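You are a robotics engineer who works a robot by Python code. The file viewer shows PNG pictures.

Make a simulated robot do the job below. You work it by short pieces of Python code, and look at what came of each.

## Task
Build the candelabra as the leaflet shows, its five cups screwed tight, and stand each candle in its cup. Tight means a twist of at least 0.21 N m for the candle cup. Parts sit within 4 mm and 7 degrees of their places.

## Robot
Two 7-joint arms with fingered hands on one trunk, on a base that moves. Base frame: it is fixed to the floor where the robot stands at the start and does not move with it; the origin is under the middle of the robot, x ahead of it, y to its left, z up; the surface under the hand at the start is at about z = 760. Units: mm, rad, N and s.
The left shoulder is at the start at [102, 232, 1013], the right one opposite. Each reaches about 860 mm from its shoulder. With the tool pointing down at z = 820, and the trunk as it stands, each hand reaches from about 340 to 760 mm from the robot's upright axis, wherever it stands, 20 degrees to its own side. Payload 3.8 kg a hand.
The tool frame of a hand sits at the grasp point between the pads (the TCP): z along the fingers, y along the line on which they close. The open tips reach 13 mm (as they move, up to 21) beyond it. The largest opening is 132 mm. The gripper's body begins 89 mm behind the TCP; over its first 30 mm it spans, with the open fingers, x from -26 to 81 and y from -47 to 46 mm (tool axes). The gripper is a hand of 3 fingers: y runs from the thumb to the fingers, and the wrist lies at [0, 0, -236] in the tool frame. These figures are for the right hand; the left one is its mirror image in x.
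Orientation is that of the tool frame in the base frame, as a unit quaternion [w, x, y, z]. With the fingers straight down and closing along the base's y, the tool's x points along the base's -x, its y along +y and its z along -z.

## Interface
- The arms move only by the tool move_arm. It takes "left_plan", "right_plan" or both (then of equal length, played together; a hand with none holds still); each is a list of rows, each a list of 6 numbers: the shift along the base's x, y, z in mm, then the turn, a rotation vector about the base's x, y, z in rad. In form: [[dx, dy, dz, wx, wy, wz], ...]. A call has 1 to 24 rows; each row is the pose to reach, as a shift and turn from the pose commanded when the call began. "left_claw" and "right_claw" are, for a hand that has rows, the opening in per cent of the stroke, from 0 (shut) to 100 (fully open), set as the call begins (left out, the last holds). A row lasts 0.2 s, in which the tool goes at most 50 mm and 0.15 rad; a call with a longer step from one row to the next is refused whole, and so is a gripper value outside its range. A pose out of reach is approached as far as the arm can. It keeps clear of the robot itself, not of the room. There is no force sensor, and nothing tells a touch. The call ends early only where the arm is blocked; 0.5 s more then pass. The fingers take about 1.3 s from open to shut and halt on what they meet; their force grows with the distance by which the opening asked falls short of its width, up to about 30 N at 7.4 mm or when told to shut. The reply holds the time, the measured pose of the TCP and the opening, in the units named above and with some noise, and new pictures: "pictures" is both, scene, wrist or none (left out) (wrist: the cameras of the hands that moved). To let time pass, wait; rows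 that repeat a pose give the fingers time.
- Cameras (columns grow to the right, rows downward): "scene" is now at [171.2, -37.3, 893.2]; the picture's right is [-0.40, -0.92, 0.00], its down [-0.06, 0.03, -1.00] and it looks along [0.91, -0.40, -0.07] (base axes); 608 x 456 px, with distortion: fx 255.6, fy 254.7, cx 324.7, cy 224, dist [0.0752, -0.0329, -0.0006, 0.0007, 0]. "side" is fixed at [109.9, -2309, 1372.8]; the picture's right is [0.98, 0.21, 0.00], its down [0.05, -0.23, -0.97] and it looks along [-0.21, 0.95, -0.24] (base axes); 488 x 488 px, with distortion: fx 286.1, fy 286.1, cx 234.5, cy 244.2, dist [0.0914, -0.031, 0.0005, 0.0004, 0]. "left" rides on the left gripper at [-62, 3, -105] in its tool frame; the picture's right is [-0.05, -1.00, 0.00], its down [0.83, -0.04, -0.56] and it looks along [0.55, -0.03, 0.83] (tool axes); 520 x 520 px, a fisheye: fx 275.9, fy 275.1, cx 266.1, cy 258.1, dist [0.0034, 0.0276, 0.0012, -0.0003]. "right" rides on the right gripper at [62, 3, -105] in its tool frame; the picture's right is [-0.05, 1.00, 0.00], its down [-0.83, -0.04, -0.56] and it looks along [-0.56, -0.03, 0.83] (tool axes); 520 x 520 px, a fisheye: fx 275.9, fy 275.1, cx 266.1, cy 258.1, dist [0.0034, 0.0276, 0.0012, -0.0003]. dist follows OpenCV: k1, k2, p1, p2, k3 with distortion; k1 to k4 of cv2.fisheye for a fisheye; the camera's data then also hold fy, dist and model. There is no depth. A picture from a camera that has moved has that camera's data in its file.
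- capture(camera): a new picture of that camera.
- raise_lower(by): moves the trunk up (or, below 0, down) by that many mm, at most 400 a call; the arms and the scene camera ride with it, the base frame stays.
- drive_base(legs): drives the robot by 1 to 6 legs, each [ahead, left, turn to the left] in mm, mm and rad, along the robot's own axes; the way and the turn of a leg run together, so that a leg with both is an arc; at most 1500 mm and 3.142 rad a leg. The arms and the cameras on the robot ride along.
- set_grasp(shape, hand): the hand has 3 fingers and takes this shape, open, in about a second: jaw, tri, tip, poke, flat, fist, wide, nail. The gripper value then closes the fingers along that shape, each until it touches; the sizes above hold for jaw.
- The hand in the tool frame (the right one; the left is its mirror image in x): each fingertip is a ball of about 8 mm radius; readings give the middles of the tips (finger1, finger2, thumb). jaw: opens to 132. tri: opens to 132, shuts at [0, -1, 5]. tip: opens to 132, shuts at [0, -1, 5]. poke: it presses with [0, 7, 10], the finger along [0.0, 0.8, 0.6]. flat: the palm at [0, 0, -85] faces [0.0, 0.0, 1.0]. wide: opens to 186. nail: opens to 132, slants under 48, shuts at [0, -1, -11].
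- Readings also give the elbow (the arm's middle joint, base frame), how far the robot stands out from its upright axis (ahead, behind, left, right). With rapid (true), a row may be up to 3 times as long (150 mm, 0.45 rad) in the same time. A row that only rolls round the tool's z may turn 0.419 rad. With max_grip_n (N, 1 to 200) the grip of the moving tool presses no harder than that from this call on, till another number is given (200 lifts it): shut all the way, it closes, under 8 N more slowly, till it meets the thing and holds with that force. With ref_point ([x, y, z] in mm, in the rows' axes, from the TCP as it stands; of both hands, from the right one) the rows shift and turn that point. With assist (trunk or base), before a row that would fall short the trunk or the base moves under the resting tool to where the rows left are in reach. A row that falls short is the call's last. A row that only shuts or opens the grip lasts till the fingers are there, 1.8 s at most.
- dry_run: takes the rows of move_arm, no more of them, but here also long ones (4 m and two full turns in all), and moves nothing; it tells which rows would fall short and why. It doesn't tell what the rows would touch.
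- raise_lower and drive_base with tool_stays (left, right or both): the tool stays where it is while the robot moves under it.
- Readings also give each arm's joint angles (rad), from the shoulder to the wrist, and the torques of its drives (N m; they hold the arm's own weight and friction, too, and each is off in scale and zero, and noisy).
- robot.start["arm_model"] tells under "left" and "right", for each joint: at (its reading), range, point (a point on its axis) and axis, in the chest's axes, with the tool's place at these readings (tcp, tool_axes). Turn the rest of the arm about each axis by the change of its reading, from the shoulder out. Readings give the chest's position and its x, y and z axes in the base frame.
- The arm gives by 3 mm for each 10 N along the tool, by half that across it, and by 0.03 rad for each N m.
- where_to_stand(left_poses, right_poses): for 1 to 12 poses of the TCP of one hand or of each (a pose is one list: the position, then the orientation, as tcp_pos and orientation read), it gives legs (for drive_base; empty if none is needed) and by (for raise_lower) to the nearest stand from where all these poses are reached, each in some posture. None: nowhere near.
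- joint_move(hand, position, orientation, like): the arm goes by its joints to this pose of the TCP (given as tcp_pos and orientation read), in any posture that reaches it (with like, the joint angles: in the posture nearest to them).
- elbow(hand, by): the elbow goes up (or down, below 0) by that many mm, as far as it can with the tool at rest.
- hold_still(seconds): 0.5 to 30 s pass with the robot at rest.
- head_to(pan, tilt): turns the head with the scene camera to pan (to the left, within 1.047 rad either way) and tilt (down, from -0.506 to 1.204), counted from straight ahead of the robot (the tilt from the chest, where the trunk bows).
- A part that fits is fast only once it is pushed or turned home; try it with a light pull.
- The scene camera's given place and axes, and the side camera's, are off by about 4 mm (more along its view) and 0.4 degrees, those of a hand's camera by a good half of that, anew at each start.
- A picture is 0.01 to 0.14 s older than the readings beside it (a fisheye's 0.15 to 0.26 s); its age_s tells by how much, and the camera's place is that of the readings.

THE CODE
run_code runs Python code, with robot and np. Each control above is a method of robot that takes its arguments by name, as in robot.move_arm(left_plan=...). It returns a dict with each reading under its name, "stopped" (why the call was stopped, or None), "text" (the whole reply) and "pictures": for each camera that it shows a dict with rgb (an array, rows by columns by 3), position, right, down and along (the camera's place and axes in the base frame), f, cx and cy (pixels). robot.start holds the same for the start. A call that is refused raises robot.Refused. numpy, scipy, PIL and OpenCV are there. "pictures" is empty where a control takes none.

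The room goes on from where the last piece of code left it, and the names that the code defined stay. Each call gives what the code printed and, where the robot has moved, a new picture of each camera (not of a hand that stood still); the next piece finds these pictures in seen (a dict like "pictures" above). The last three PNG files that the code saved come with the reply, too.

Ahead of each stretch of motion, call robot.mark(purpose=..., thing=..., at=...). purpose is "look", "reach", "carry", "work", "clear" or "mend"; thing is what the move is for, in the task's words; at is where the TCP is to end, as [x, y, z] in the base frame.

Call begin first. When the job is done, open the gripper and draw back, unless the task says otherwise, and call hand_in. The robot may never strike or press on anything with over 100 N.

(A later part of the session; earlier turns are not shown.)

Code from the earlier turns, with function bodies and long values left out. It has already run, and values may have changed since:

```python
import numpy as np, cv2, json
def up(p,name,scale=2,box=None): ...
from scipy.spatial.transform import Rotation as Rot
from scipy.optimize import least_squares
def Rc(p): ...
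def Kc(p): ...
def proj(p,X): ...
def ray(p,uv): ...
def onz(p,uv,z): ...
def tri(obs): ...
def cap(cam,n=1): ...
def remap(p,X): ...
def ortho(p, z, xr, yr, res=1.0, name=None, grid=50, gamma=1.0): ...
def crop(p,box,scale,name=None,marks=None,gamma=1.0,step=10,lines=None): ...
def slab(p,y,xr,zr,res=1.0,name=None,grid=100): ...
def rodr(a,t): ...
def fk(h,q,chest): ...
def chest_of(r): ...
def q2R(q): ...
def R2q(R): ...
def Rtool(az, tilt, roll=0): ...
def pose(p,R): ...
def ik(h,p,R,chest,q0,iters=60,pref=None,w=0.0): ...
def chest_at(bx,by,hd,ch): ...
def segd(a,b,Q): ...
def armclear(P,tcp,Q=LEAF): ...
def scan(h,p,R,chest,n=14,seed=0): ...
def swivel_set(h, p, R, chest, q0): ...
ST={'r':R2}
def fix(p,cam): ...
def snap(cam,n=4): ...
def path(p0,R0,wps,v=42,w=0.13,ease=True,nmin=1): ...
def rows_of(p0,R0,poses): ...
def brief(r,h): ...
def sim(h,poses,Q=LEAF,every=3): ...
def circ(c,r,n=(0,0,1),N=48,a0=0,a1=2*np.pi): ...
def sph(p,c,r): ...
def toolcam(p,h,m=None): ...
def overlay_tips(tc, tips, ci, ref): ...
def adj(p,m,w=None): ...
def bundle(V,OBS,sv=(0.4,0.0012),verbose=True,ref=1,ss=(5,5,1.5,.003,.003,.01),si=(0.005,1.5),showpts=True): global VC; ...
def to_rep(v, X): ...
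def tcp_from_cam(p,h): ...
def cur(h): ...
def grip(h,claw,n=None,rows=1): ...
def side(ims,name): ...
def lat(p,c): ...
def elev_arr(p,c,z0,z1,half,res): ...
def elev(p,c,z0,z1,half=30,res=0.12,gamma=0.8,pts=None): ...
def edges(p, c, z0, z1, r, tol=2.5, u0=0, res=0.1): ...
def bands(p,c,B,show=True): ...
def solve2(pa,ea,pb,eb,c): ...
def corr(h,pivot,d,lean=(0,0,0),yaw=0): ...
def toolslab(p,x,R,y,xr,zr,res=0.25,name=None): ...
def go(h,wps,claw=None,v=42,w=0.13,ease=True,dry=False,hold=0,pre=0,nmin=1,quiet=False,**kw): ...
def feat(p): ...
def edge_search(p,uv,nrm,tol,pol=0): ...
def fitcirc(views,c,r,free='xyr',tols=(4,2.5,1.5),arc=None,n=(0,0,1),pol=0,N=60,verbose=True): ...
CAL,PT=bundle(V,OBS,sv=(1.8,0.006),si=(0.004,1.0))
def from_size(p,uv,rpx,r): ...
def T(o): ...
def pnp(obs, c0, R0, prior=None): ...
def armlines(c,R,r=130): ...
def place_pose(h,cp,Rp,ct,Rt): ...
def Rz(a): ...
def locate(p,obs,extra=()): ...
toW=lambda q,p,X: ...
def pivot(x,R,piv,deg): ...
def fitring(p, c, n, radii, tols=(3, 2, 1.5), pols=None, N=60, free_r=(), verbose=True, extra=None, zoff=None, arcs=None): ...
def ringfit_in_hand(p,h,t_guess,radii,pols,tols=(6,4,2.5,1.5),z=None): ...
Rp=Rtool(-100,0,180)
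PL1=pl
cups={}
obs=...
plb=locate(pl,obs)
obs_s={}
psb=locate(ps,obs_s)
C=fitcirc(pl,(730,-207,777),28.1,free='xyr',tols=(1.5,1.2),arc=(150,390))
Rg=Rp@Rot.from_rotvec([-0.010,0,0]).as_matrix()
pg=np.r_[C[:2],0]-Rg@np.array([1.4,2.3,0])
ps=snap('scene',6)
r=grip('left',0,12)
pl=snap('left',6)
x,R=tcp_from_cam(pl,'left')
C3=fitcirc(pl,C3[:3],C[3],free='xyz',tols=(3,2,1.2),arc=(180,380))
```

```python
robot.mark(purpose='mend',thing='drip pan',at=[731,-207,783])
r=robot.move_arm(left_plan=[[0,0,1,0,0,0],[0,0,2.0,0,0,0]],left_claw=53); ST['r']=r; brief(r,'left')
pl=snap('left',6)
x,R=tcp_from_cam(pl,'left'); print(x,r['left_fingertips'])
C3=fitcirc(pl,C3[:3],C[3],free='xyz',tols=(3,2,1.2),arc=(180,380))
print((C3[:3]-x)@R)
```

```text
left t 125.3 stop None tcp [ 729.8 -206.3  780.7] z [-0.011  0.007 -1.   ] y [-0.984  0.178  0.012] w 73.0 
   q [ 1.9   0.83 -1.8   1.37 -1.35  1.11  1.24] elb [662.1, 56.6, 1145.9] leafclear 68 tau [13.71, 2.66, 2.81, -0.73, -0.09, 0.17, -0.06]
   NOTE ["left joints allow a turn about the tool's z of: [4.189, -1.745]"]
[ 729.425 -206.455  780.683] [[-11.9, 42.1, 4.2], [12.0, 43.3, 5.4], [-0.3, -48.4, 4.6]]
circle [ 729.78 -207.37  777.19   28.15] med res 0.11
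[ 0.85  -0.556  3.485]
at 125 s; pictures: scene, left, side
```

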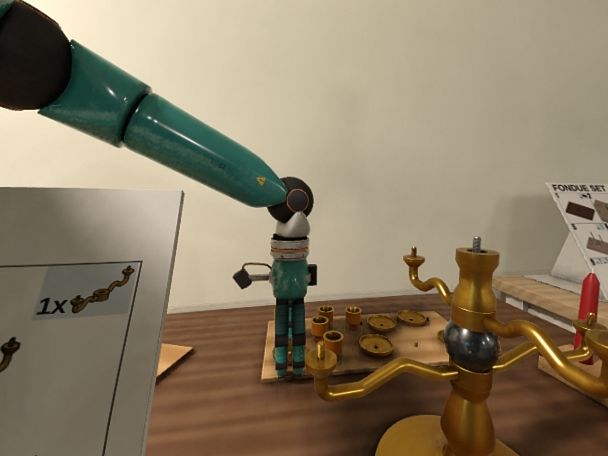

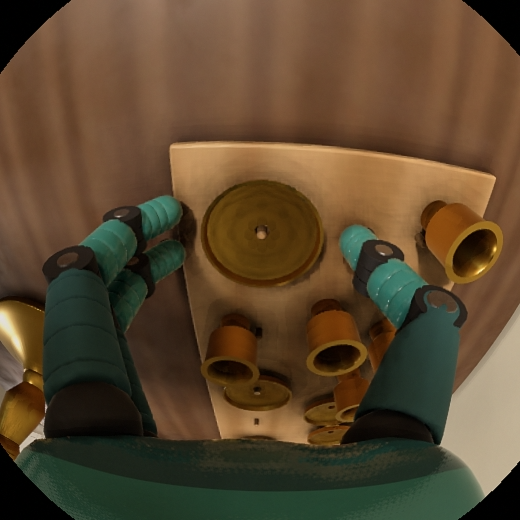

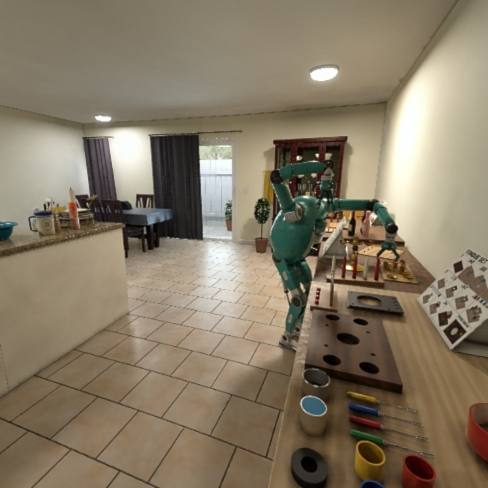

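```python
d=R@(((C3[:3]-x)@R)-np.array([1.3,1.9,5.4])); print(d)
r=robot.move_arm(left_plan=[list(d)+[0,0,0]]); ST['r']=r; brief(r,'left')
pl=snap('left',6)
x,R=tcp_from_cam(pl,'left'); print(x,r['left_fingertips'])
C3=fitcirc(pl,C3[:3],C[3],free='xyz',tols=(3,2,1.2),arc=(180,380))
print((C3[:3]-x)@R)
crop(pl,(130,160,390,320),4.5,'a.png',lines=[circ(C3[:3],C3[3])],gamma=0.7)
```

```text
[ 2.516 -0.006  1.889]
left t 126.0 stop None tcp [ 731.1 -207.   783. ] z [-0.014  0.007 -1.   ] y [-0.984  0.178  0.015] w 70.4 
   q [ 1.9   0.83 -1.8   1.36 -1.34  1.12  1.23] elb [662.1, 56.6, 1145.9] leafclear 68 tau [14.63, 2.51, 2.53, -0.45, -0.21, 0.04, 0.0]
   NOTE ["left joints allow a turn about the tool's z of: [4.189, -2.094]"]
[ 730.946 -207.918  782.584] [[-11.9, 42.1, 4.2], [12.0, 43.3, 5.4], [-0.4, -45.0, 3.7]]
circle [ 729.43 -210.65  774.72   28.15] med res 0.24
[2.992 0.904 7.859]
at 126 s; pictures: scene, side, a.png
```

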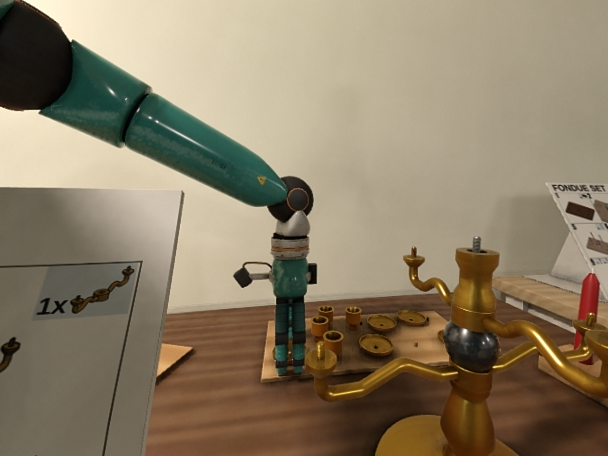

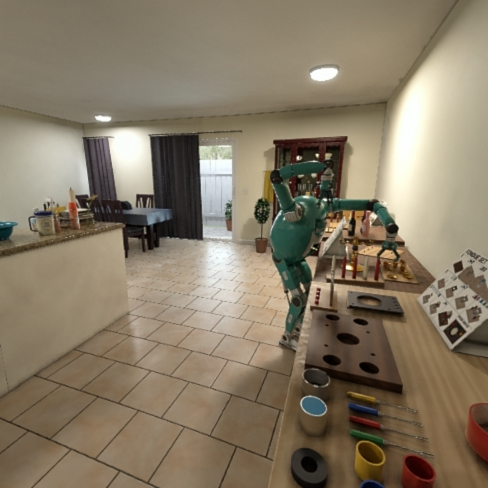

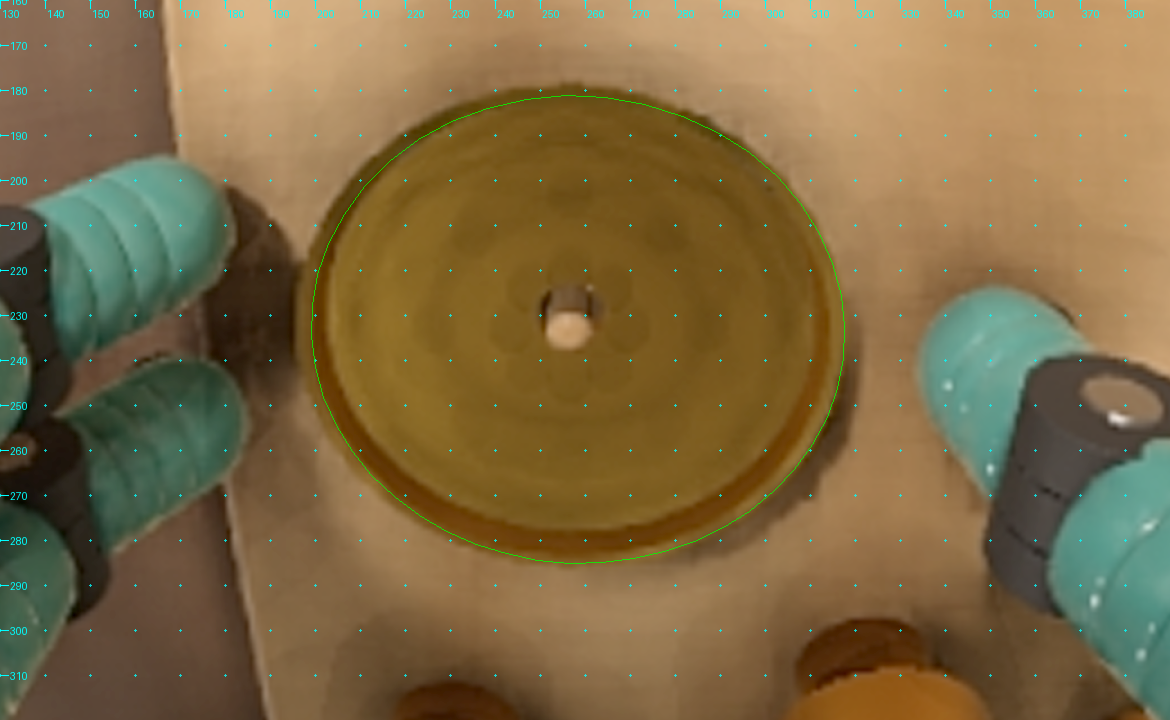

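```python
def satpic(p,mode='sat'):
    f=p['rgb'].astype(float)+4
    s=(f[...,0]+f[...,1]-2*f[...,2])/(f[...,0]+f[...,1]+2*f[...,2]) if mode=='sat' else (f[...,1]-f[...,2])/(f[...,1]+f[...,2])
    q=dict(p); q['rgb']=np.repeat(np.clip(s*330,0,255)[...,None],3,2).astype(np.uint8); return q
pq=satpic(pl,'gb')
C3=fitcirc(pq,x+R@np.array([1,1.7,5.5]),28.15,free='xyz',tols=(3,2,1.2),arc=(180,380))
print((C3[:3]-x)@R)
C4=fitcirc(pl,x+R@np.array([1,1.7,5.5]),28.15,free='xyz',tols=(1.5,1.2),arc=(180,380))
print((C4[:3]-x)@R)
side([crop(pq,(180,160,340,300),4,lines=[circ(C3[:3],C3[3])]),crop(pl,(180,160,340,300),4,lines=[circ(C4[:3],C4[3])],gamma=0.7)],'a.png')
```

```text
circle [ 729.   -208.53  777.85   28.15] med res 0.08
[0.969 1.741 4.751]
circle [ 729.   -208.53  777.85   28.15] med res 0.08
[0.969 1.741 4.751]
at 126 s; pictures: a.png
```

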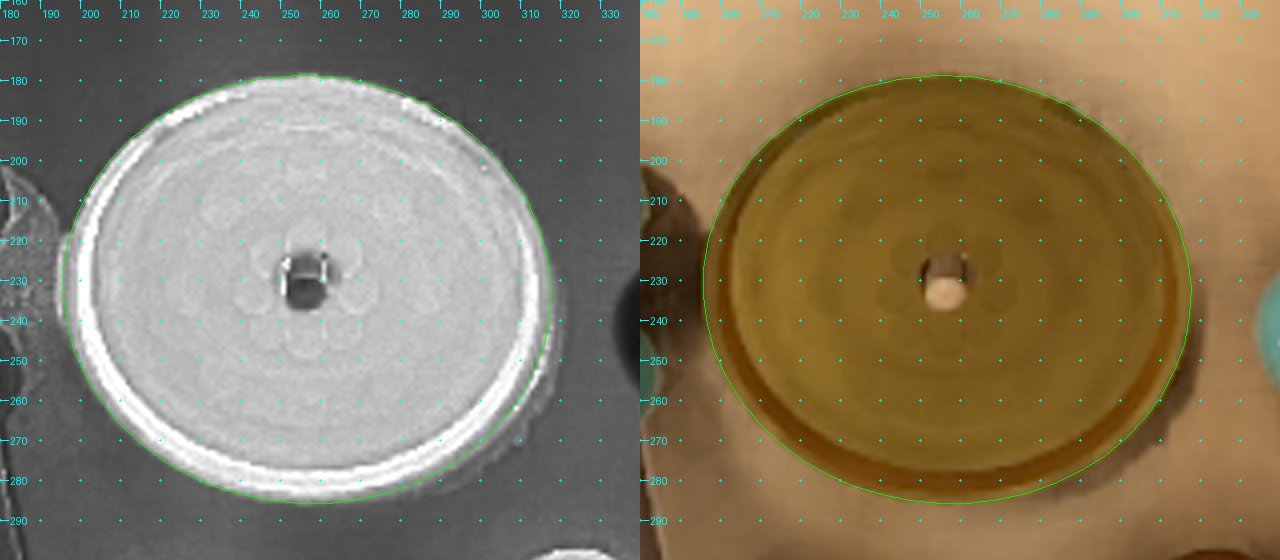

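```python
r=robot.move_arm(left_plan=[[0,0,0.9,0,0,0]]); ST['r']=r
r=grip('left',0,12)
pl=snap('left',6)
x,R=tcp_from_cam(pl,'left'); print(x)
C3=fitcirc(pl,x+R@np.array([1,1.7,5.5]),28.15,free='xyz',tols=(2,1.5,1.2),arc=(180,380))
print((C3[:3]-x)@R)
crop(pl,(150,160,370,320),5,'a.png',lines=[circ(C3[:3],C3[3])],gamma=0.7)
```

```text
left t 128.1 stop None tcp [ 731.8 -205.9  784.3] z [-0.012  0.005 -1.   ] y [-0.984  0.178  0.013] w 46.7 
   q [ 1.9   0.83 -1.8   1.36 -1.34  1.12  1.23] elb [665.5, 55.5, 1148.0] leafclear 69 tau [14.16, 2.84, 2.51, -0.14, -0.05, 0.04, 0.0]
   NOTE ["left joints allow a turn about the tool's z of: [4.189, -2.094]"]
   tips [[-11.6, 30.9, 5.1], [12.7, 32.7, 5.2], [-0.3, -32.4, 4.5]]
[ 732.861 -206.58   784.55 ]
circle [ 729.51 -212.77  771.74   28.15] med res 0.26
[ 6.754  2.047 12.796]
at 128 s; pictures: scene, left, side, a.png
```

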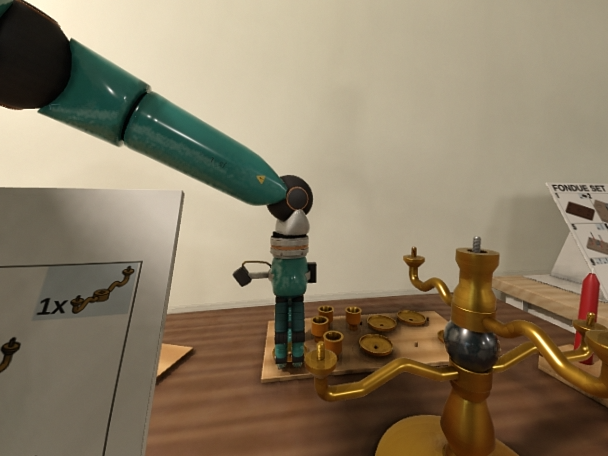

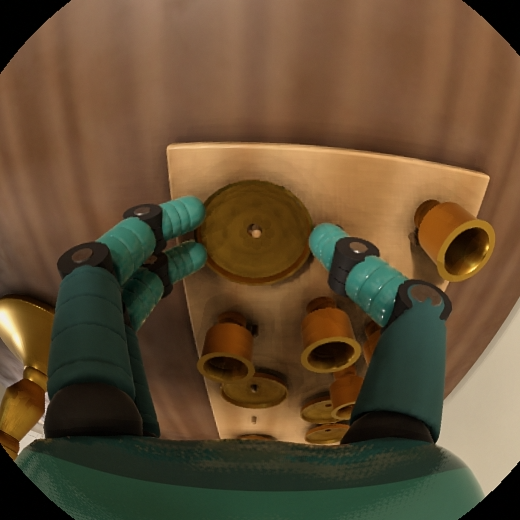

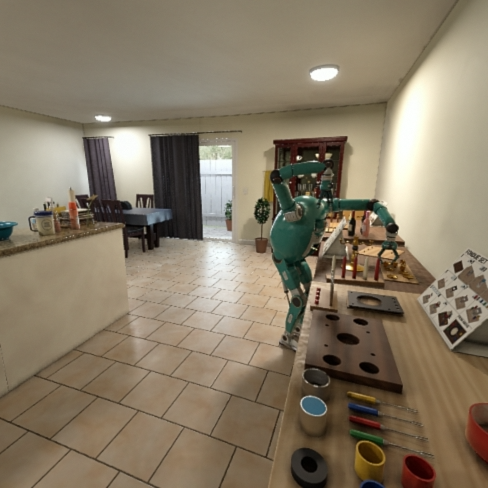

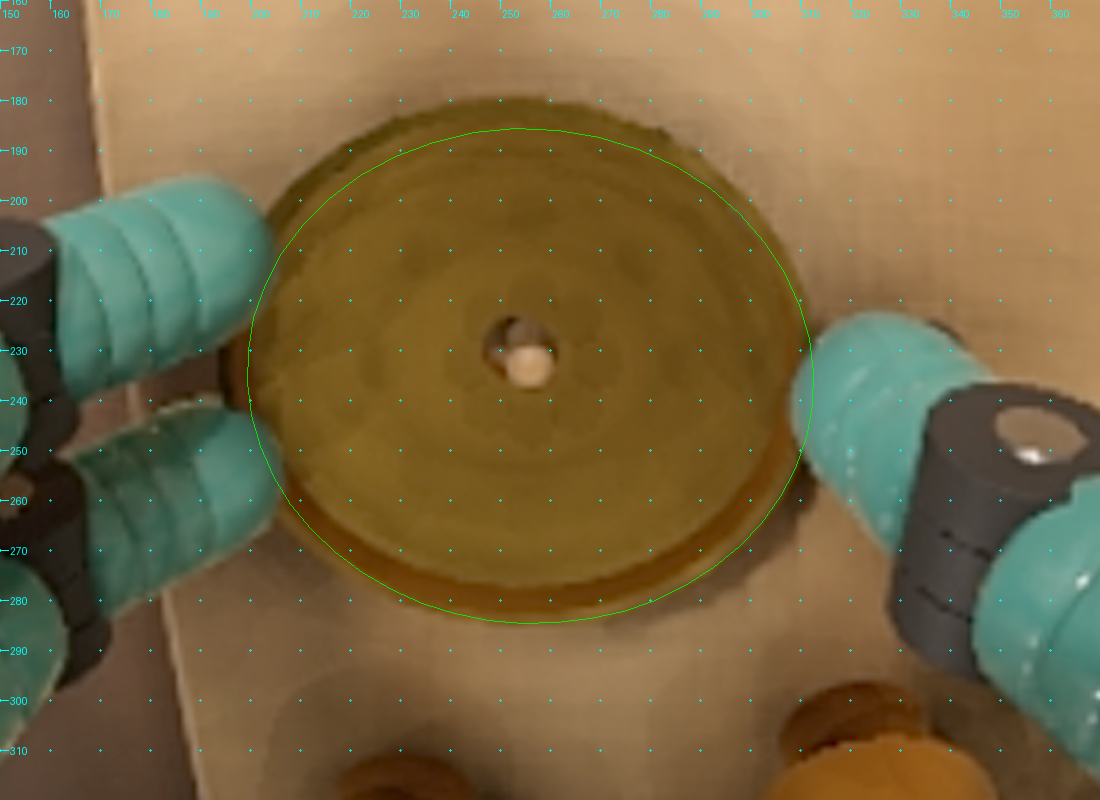

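```python
PLg=pl
# pan 2 in the registered hover view
for z in (773,775,777):
    Cx=fitcirc(plb,onz(plb,(251.5,350.5),z),28.3,free='xyr',tols=(2,1.5,1.2),arc=(170,370)); 
print(PT['p2pin'])
a=crop(plb,(215,320,290,375),9,lines=[circ(Cx[:3],Cx[3])],gamma=0.7)
b=elev(plb,(707.5,-351.6,0),740,810,half=36,res=0.14)
side([a,b],'a.png')
```

```text
circle [ 706.51 -358.65  773.     26.79] med res 0.15
circle [ 706.97 -355.98  775.     26.46] med res 0.15
circle [ 707.43 -353.34  777.     26.12] med res 0.15
[ 707.474 -351.595  773.215]
at 128 s; pictures: a.png
```

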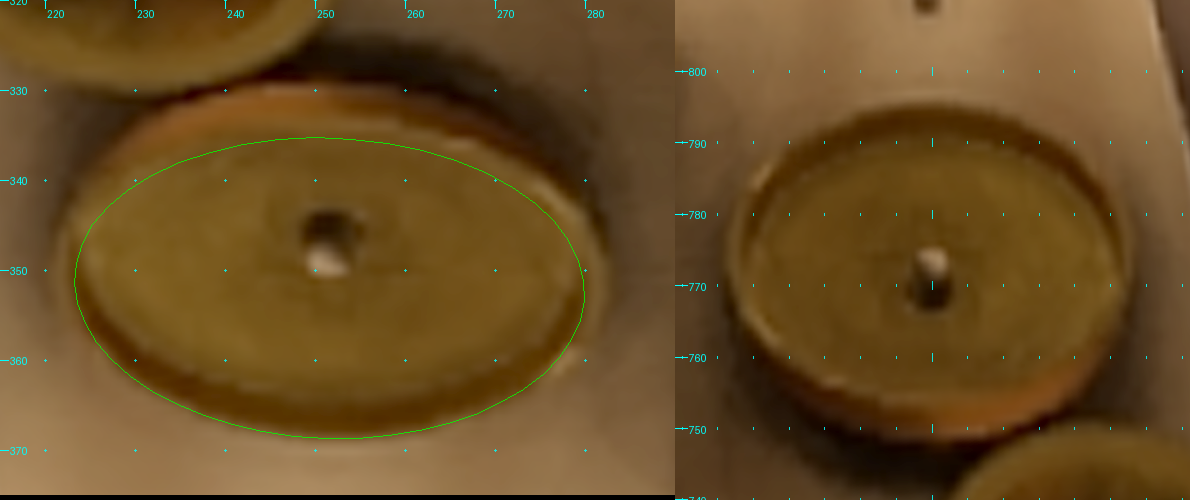

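```python
robot.mark(purpose='carry',thing='drip pan',at=[502,-318,990])
r=robot.move_arm(left_plan=[[0,0,2.5,0,0,0],[0,0,5.5,0,0,0]]); ST['r']=r; brief(r,'left'); print(r['left_fingertips'])
pl=snap('left',6)
side([crop(PLg,(180,165,340,300),4,gamma=0.7),crop(pl,(180,165,340,300),4,gamma=0.7)],'a.png')
```

```text
left t 128.9 stop None tcp [ 731.8 -207.3  789.1] z [-0.012  0.008 -1.   ] y [-0.984  0.179  0.013] w 39.9 
   q [ 1.91  0.83 -1.8   1.37 -1.34  1.13  1.24] elb [666.5, 56.4, 1151.9] leafclear 70 tau [15.07, 3.18, 2.98, -0.75, -0.24, -0.1, -0.03]
   NOTE ["left joints allow a turn about the tool's z of: [4.189, -2.094]"]
[[-11.9, 26.2, 3.9], [11.6, 27.2, 5.4], [0.1, -27.1, 3.0]]
at 129 s; pictures: scene, left, side, a.png
```

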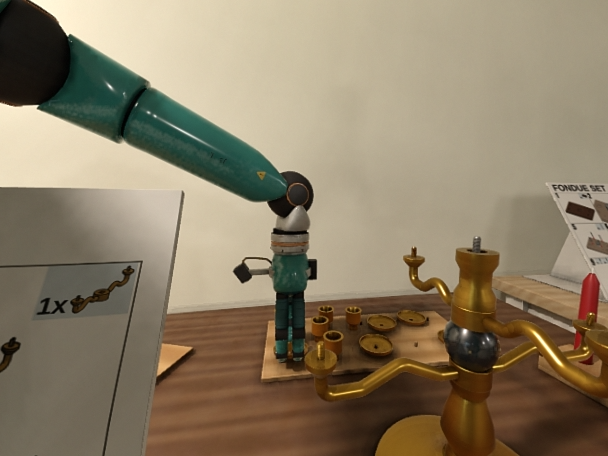

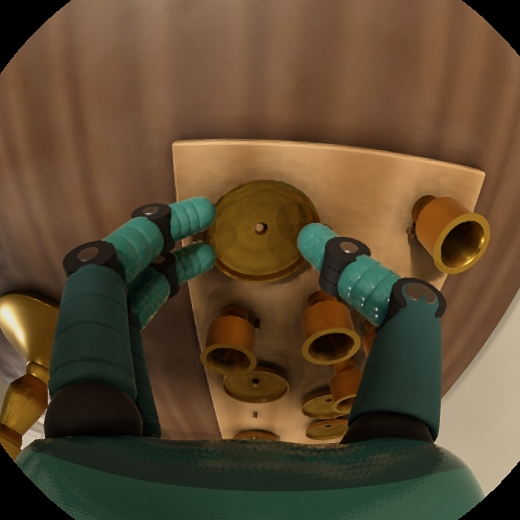

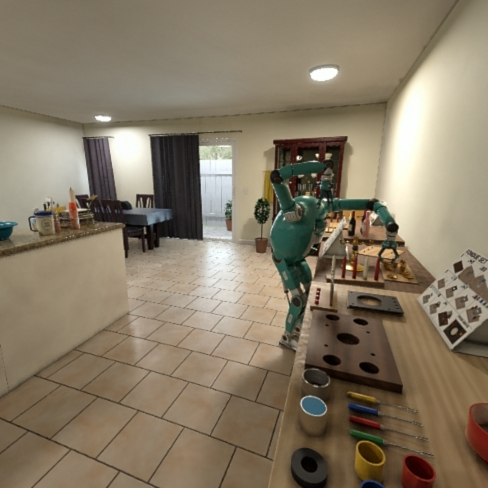

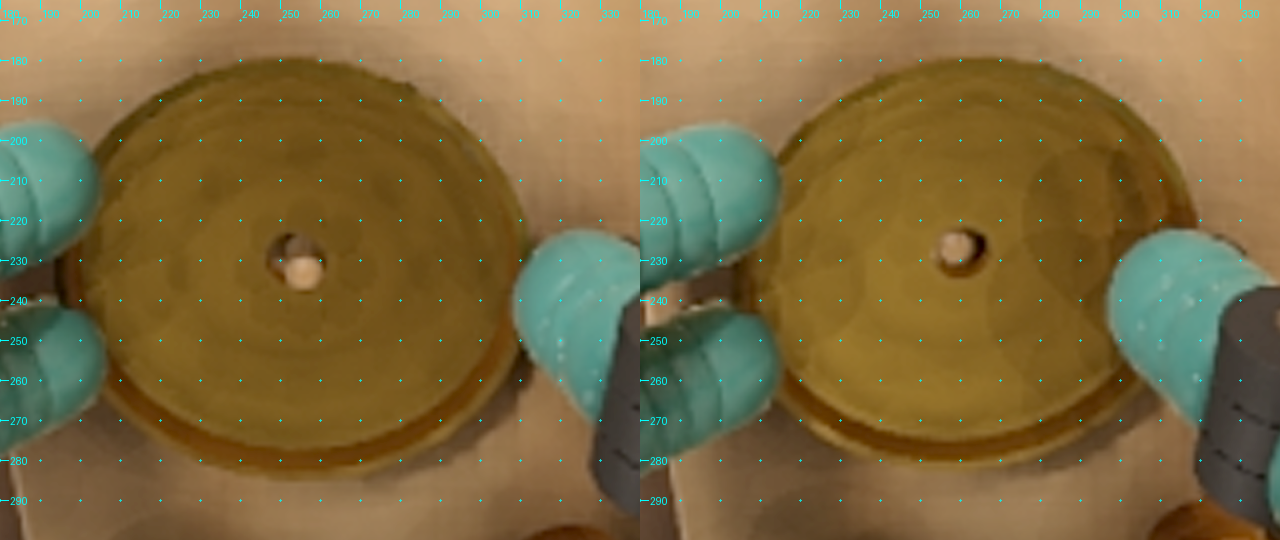

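```python
robot.mark(purpose='mend',thing='drip pan',at=[731.5,-207,780.5])
r=robot.move_arm(left_plan=[[0,0,-1,0,0,0],[0,0,-2,0,0,0]],left_claw=47,max_grip_n=200); ST['r']=r; brief(r,'left'); print(r['left_fingertips'])
pl=snap('left',6)
def satpic(p):
    f=p['rgb'].astype(float)+4
    s=(f[...,1]-f[...,2])/(f[...,1]+f[...,2])
    q={k:v for k,v in p.items() if k!='F'}; q['rgb']=np.repeat(np.clip(s*330,0,255)[...,None],3,2).astype(np.uint8); return q
def panfit(p,c0,h='left',r=28.15,tols=(4,2.5,1.5,1.2),wall=4.6,verbose=True,tilt=False,n0=(0,0,1)):
    # silhouette of the pan (top rim and the wall's lower edge), finger pixels left out
    f=p['rgb'].astype(float); teal=cv2.dilate(((f[...,1]>f[...,0]+6)|((f.max(2)-f.min(2)<14)&(f.max(2)<110))).astype(np.uint8),np.ones((7,7)))>0
    q=satpic(p); P=np.r_[np.array(c0,float),np.array(n0[:2],float)/n0[2]]; A=np.linspace(0,2*np.pi,72,endpoint=False)
    def model(P,A):
        c=P[:3]; n=np.r_[P[3:5],1]; n/=np.linalg.norm(n); e1=np.cross([0,1,0],n); e1/=np.linalg.norm(e1); e2=np.cross(n,e1)
        u=np.cos(A)[:,None]*e1+np.sin(A)[:,None]*e2; X=c+r*u; vis=((p['position']-X)*u).sum(1)>0
        return X-wall*vis[:,None]*n
    idx=[0,1,2,3,4] if tilt else [0,1,2]
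    for tol in tols:
        uv=proj(p,model(P,A)); tg=proj(p,model(P,A+.01))-proj(p,model(P,A-.01)); tg/=np.linalg.norm(tg,axis=1,keepdims=True); nr=np.stack([tg[:,1],-tg[:,0]],1)
        nr*=np.sign(((uv-proj(p,P[:3]))*nr).sum(1))[:,None]
        e,w=edge_search(q,uv,nr,tol,-1); ok=~teal[np.clip(e[:,1].round().astype(int),0,f.shape[0]-1),np.clip(e[:,0].round().astype(int),0,f.shape[1]-1)]
        w=np.minimum(w/np.median(w[ok]),1.2)*ok
        def res(v):
            Q=P.copy(); Q[idx]=v; return ((proj(p,model(Q,A))-e)*nr).sum(1)*w
        so=least_squares(res,P[idx],loss='cauchy',f_scale=0.4); P[idx]=so.x
    t=None
    if h: x,R=tcp_from_cam(p,h); t=(P[:3]-x)@R
    if verbose: print('pan',P[:3].round(2),'n',P[3:].round(3),'med',np.median(np.abs(so.fun[ok])).round(2),'used',ok.sum(),'tool',None if t is None else t.round(2))
    return P,t,model(P,np.linspace(0,2*np.pi,73))
for p in (PL1,PLg,pl):
    P,t,M=panfit(p,(729.8,-207.2,777))
crop(pl,(150,160,370,320),5,'a.png',lines=[M],gamma=0.7)
```

```text
left t 129.8 stop None tcp [ 732.1 -206.9  788.4] z [-0.012  0.005 -1.   ] y [-0.984  0.179  0.013] w 52.3 
   q [ 1.9   0.83 -1.8   1.36 -1.34  1.12  1.23] elb [665.4, 54.4, 1149.6] leafclear 70 tau [13.59, 2.42, 2.49, -0.7, -0.18, 0.02, -0.05]
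   NOTE ["left joints allow a turn about the tool's z of: [4.189, -2.094]"]
[[-11.7, 33.0, 5.1], [12.4, 33.4, 4.8], [-0.3, -33.8, 3.1]]
pan [ 728.92 -209.34  770.64] n [0. 0.] med 0.37 used 72 tool [ 4.03  4.26 56.38]
pan [ 728.47 -210.77  772.63] n [0. 0.] med 0.25 used 52 tool [ 4.96  3.43 11.94]
pan [ 729.09 -213.4   771.49] n [0. 0.] med 0.18 used 55 tool [ 5.18  1.74 16.28]
at 130 s; pictures: scene, left, side, a.png
```

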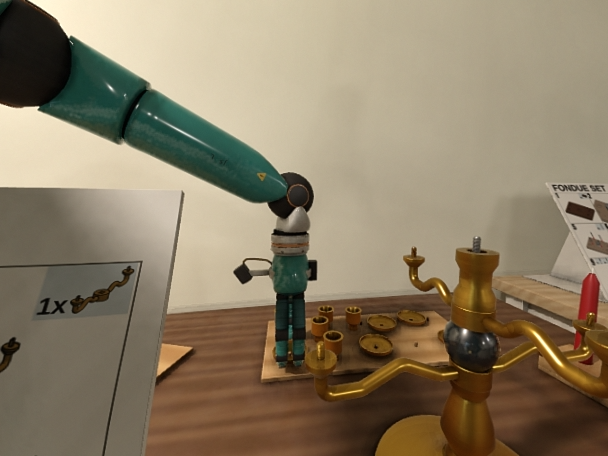

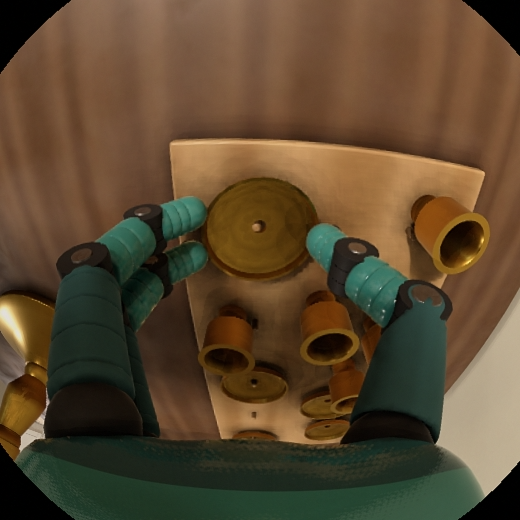

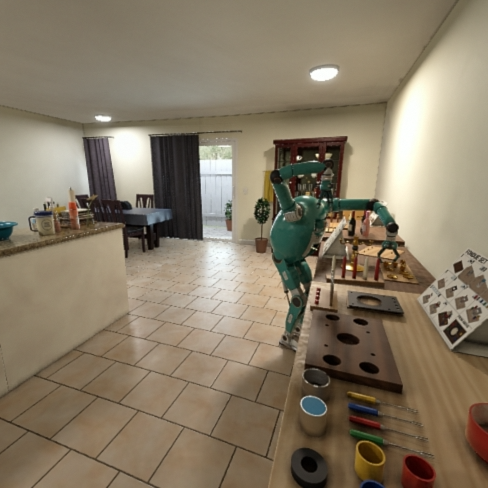

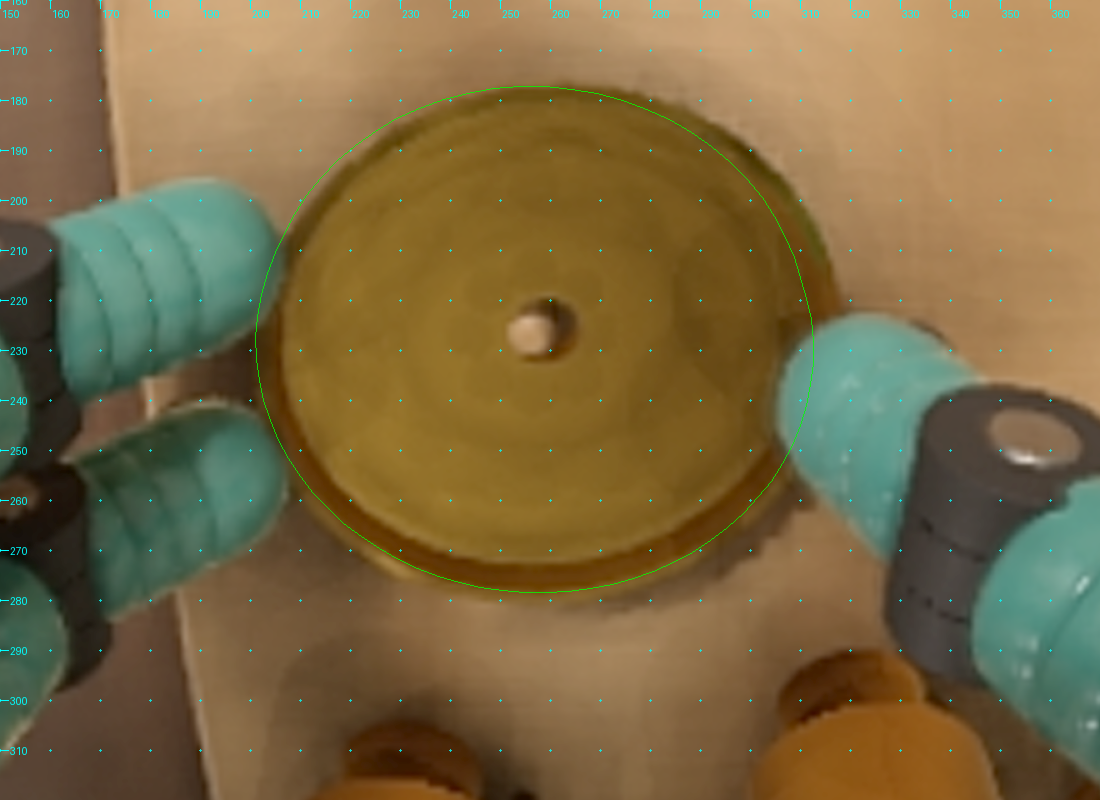

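```python
def satpic(p,lo=0.17,hi=0.36):
    f=p['rgb'].astype(float)+2
    s=(f[...,1]-f[...,2])/(f[...,1]+f[...,2])
    q={k:v for k,v in p.items() if k!='F'}; q['rgb']=np.repeat((np.clip((s-lo)/(hi-lo),0,1)*255)[...,None],3,2).astype(np.uint8); return q
rr=robot.capture(camera='left'); print([k for k in rr.keys()]); print(rr.get('left_width'),rr.get('left_fingertips'))
pl=snap('left',6)
ims=[]
for p in (PL1,PLg,pl):
    P,t,M=panfit(p,(729.8,-207.2,777)); ims.append(crop(satpic(p),(185,145,335,295),3,lines=[M]))
side(ims,'b.png')
crop(pl,(150,160,370,320),5,'a.png',lines=[M],gamma=0.7)
```

```text
['stopped', 'text', 'taken', 'pictures']
None None
pan [ 729.95 -207.44  778.95] n [0. 0.] med 0.3 used 72 tool [ 1.98  3.53 48.08]
pan [ 729.14 -208.63  778.62] n [0. 0.] med 0.29 used 50 tool [2.71 3.23 5.96]
pan [ 730.19 -206.75  783.2 ] n [0. 0.] med 0.21 used 50 tool [-1.6   2.    4.58]
at 130 s; pictures: b.png, a.png
```

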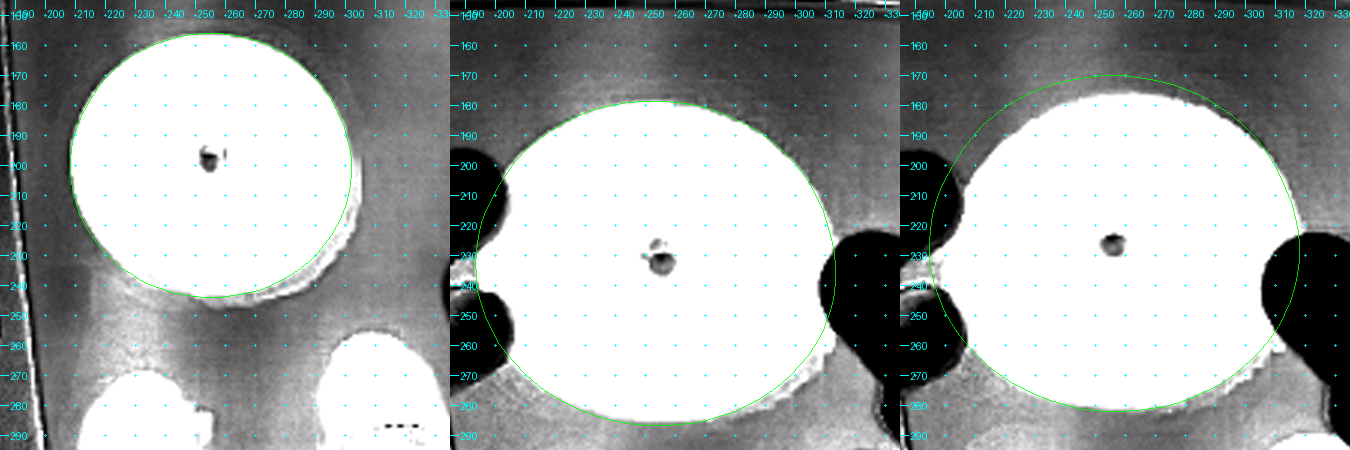

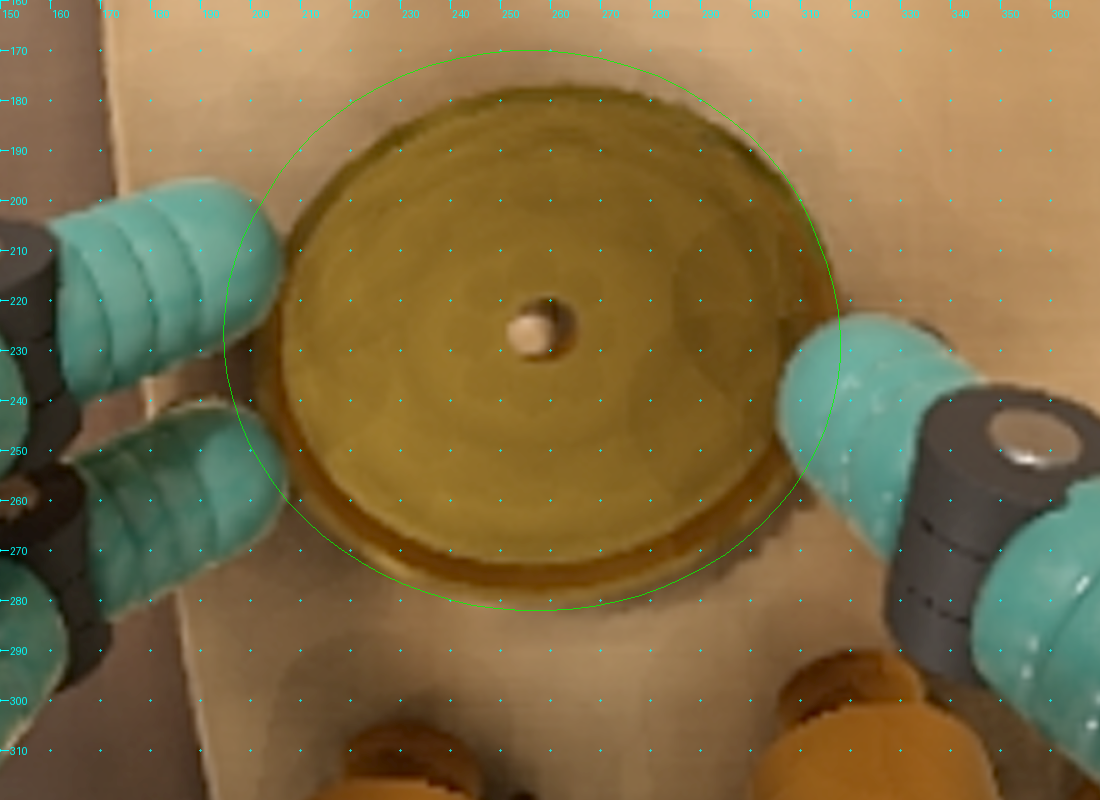

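```python
r=grip('left',48)
pl=snap('left',6)
x,R=tcp_from_cam(pl,'left'); print(x)
C3=fitcirc(pl,(730.3,-207.5,777),28.15,free='xyz',tols=(2,1.5,1.2),arc=(180,380))
print((C3[:3]-x)@R)
crop(pl,(150,160,370,320),5,'a.png',lines=[circ(C3[:3],C3[3])],gamma=0.7)
```

```text
left t 130.3 stop None tcp [ 732.1 -208.5  787.9] z [-0.012  0.005 -1.   ] y [-0.984  0.179  0.013] w 63.2 
   q [ 1.9   0.83 -1.8   1.36 -1.34  1.12  1.23] elb [665.4, 54.4, 1149.6] leafclear 70 tau [14.19, 2.62, 2.64, -0.45, -0.17, 0.06, -0.01]
   NOTE ["left joints allow a turn about the tool's z of: [4.189, -2.094]"]
   tips [[-12.0, 38.6, 6.0], [12.0, 40.1, 4.9], [-0.2, -40.7, 4.0]]
[ 731.686 -208.706  787.54 ]
circle [ 730.16 -209.5   777.4    28.15] med res 0.11
[ 1.089  1.229 10.155]
at 130 s; pictures: scene, left, side, a.png
```

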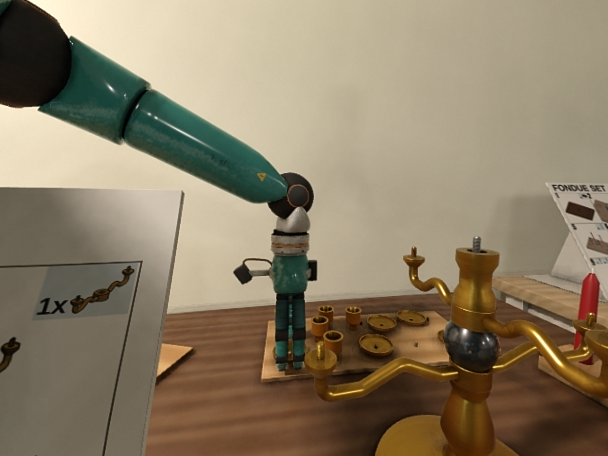

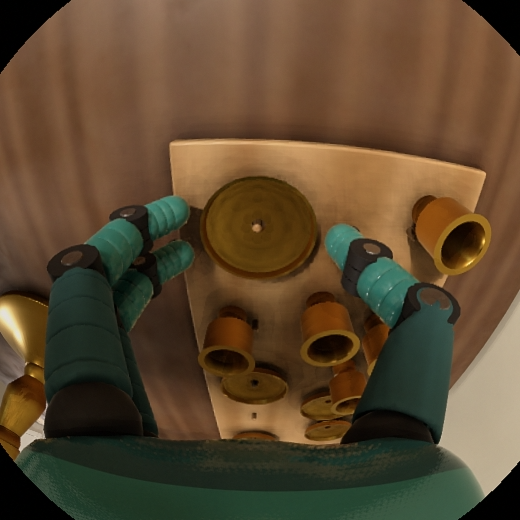

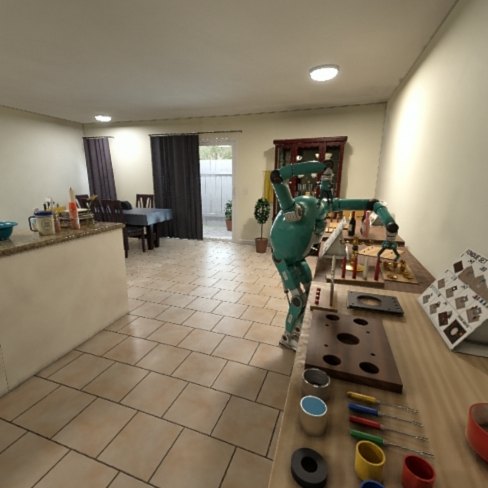

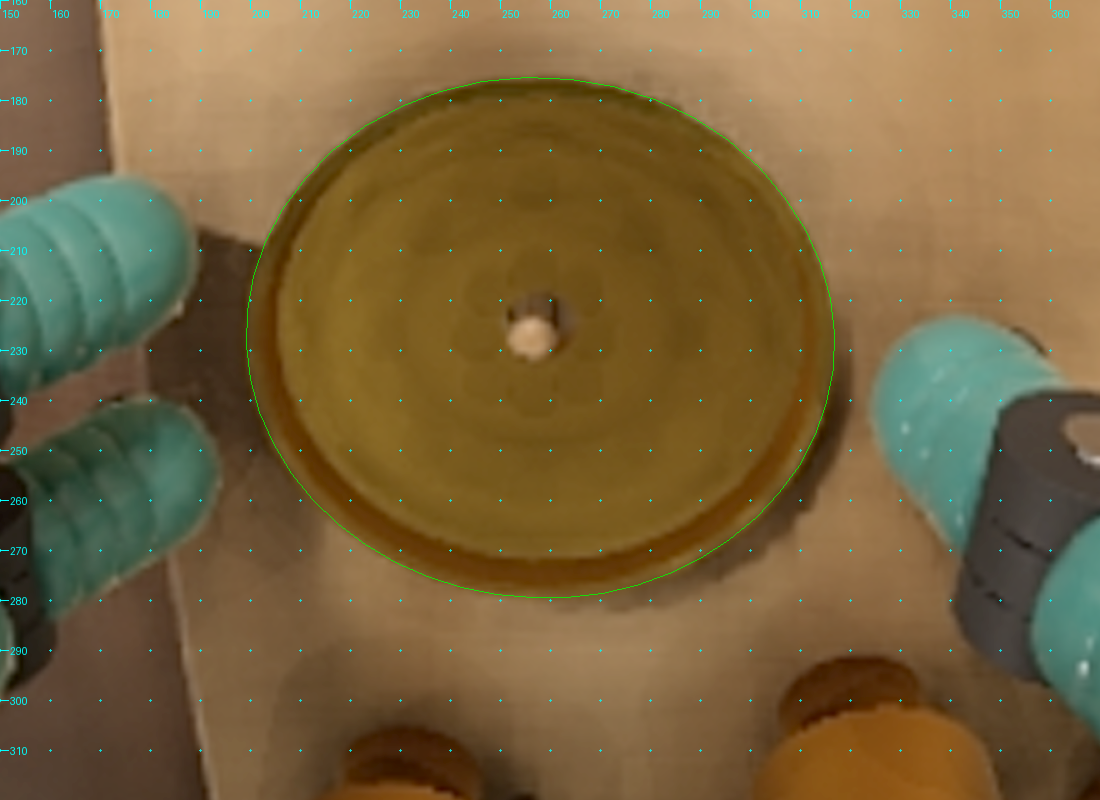

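```python
x,R=cur('left')
R2=R@Rot.from_rotvec([-0.009,0,0]).as_matrix()
d=R@(np.array([1.09,1.23,10.15])-np.array([1.2,1.8,3.1]))
r=go('left',[(x+d,R2)],v=4)
pl=snap('left',6)
x,R=tcp_from_cam(pl,'left'); print(x,r['left_fingertips'])
C3=fitcirc(pl,x+R@np.array([1.2,1.8,3.5]),28.15,free='xyz',tols=(2,1.5,1.2),arc=(180,380))
print((C3[:3]-x)@R)
crop(pl,(150,160,370,320),5,'a.png',lines=[circ(C3[:3],C3[3])],gamma=0.7)
```

```text
left t 131.2 stop None tcp [ 732.6 -207.3  782.5] z [-0.022 -0.002 -1.   ] y [-0.984  0.178  0.021] w 63.2 
   q [ 1.89  0.83 -1.79  1.34 -1.34  1.12  1.22] elb [664.2, 53.2, 1146.1] leafclear 68 tau [12.8, 2.49, 2.43, -0.08, 0.01, -0.13, -0.05]
   NOTE ["left joints allow a turn about the tool's z of: [4.189, -2.094]"]
[ 732.647 -207.586  782.056] [[-12.3, 39.3, 5.3], [11.5, 39.0, 4.8], [-0.2, -40.7, 4.0]]
circle [ 730.31 -208.19  777.04   28.15] med res 0.09
[0.996 2.092 5.064]
at 131 s; pictures: scene, left, side, a.png
```

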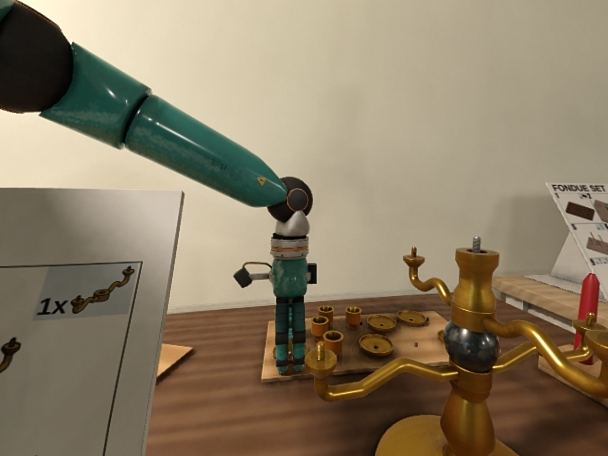

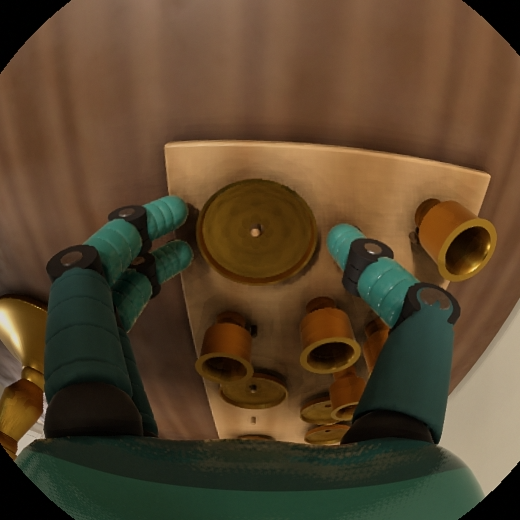

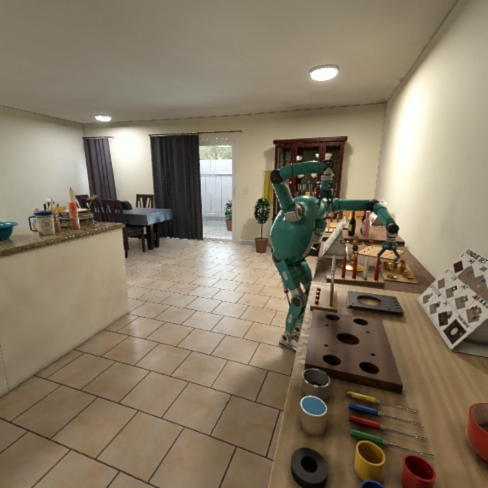

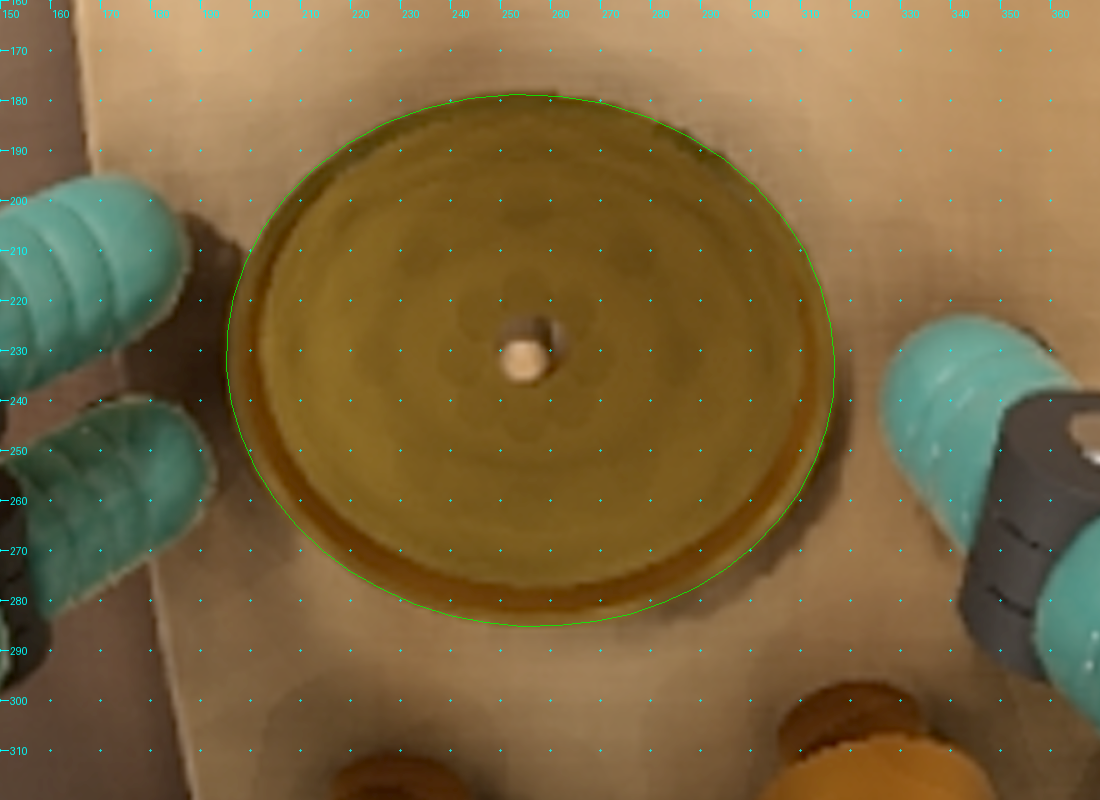

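```python
r=grip('left',0,7)
pl=snap('left',6); PLg=pl
x,R=tcp_from_cam(pl,'left'); print(x)
crop(pl,(150,160,370,320),5,'a.png',gamma=0.7)
```

```text
left t 132.6 stop None tcp [ 732.7 -207.7  782.2] z [-0.019 -0.003 -1.   ] y [-0.983  0.18   0.018] w 48.0 
   q [ 1.89  0.83 -1.79  1.35 -1.34  1.12  1.22] elb [664.2, 53.2, 1146.1] leafclear 67 tau [12.36, 1.98, 1.91, -0.14, 0.09, 0.26, -0.01]
   NOTE ["left joints allow a turn about the tool's z of: [4.189, -2.094]"]
   tips [[-11.5, 30.3, 5.1], [12.9, 30.0, 4.5], [-0.2, -35.5, 4.4]]
[ 732.766 -207.913  781.711]
at 133 s; pictures: scene, left, side, a.png
```

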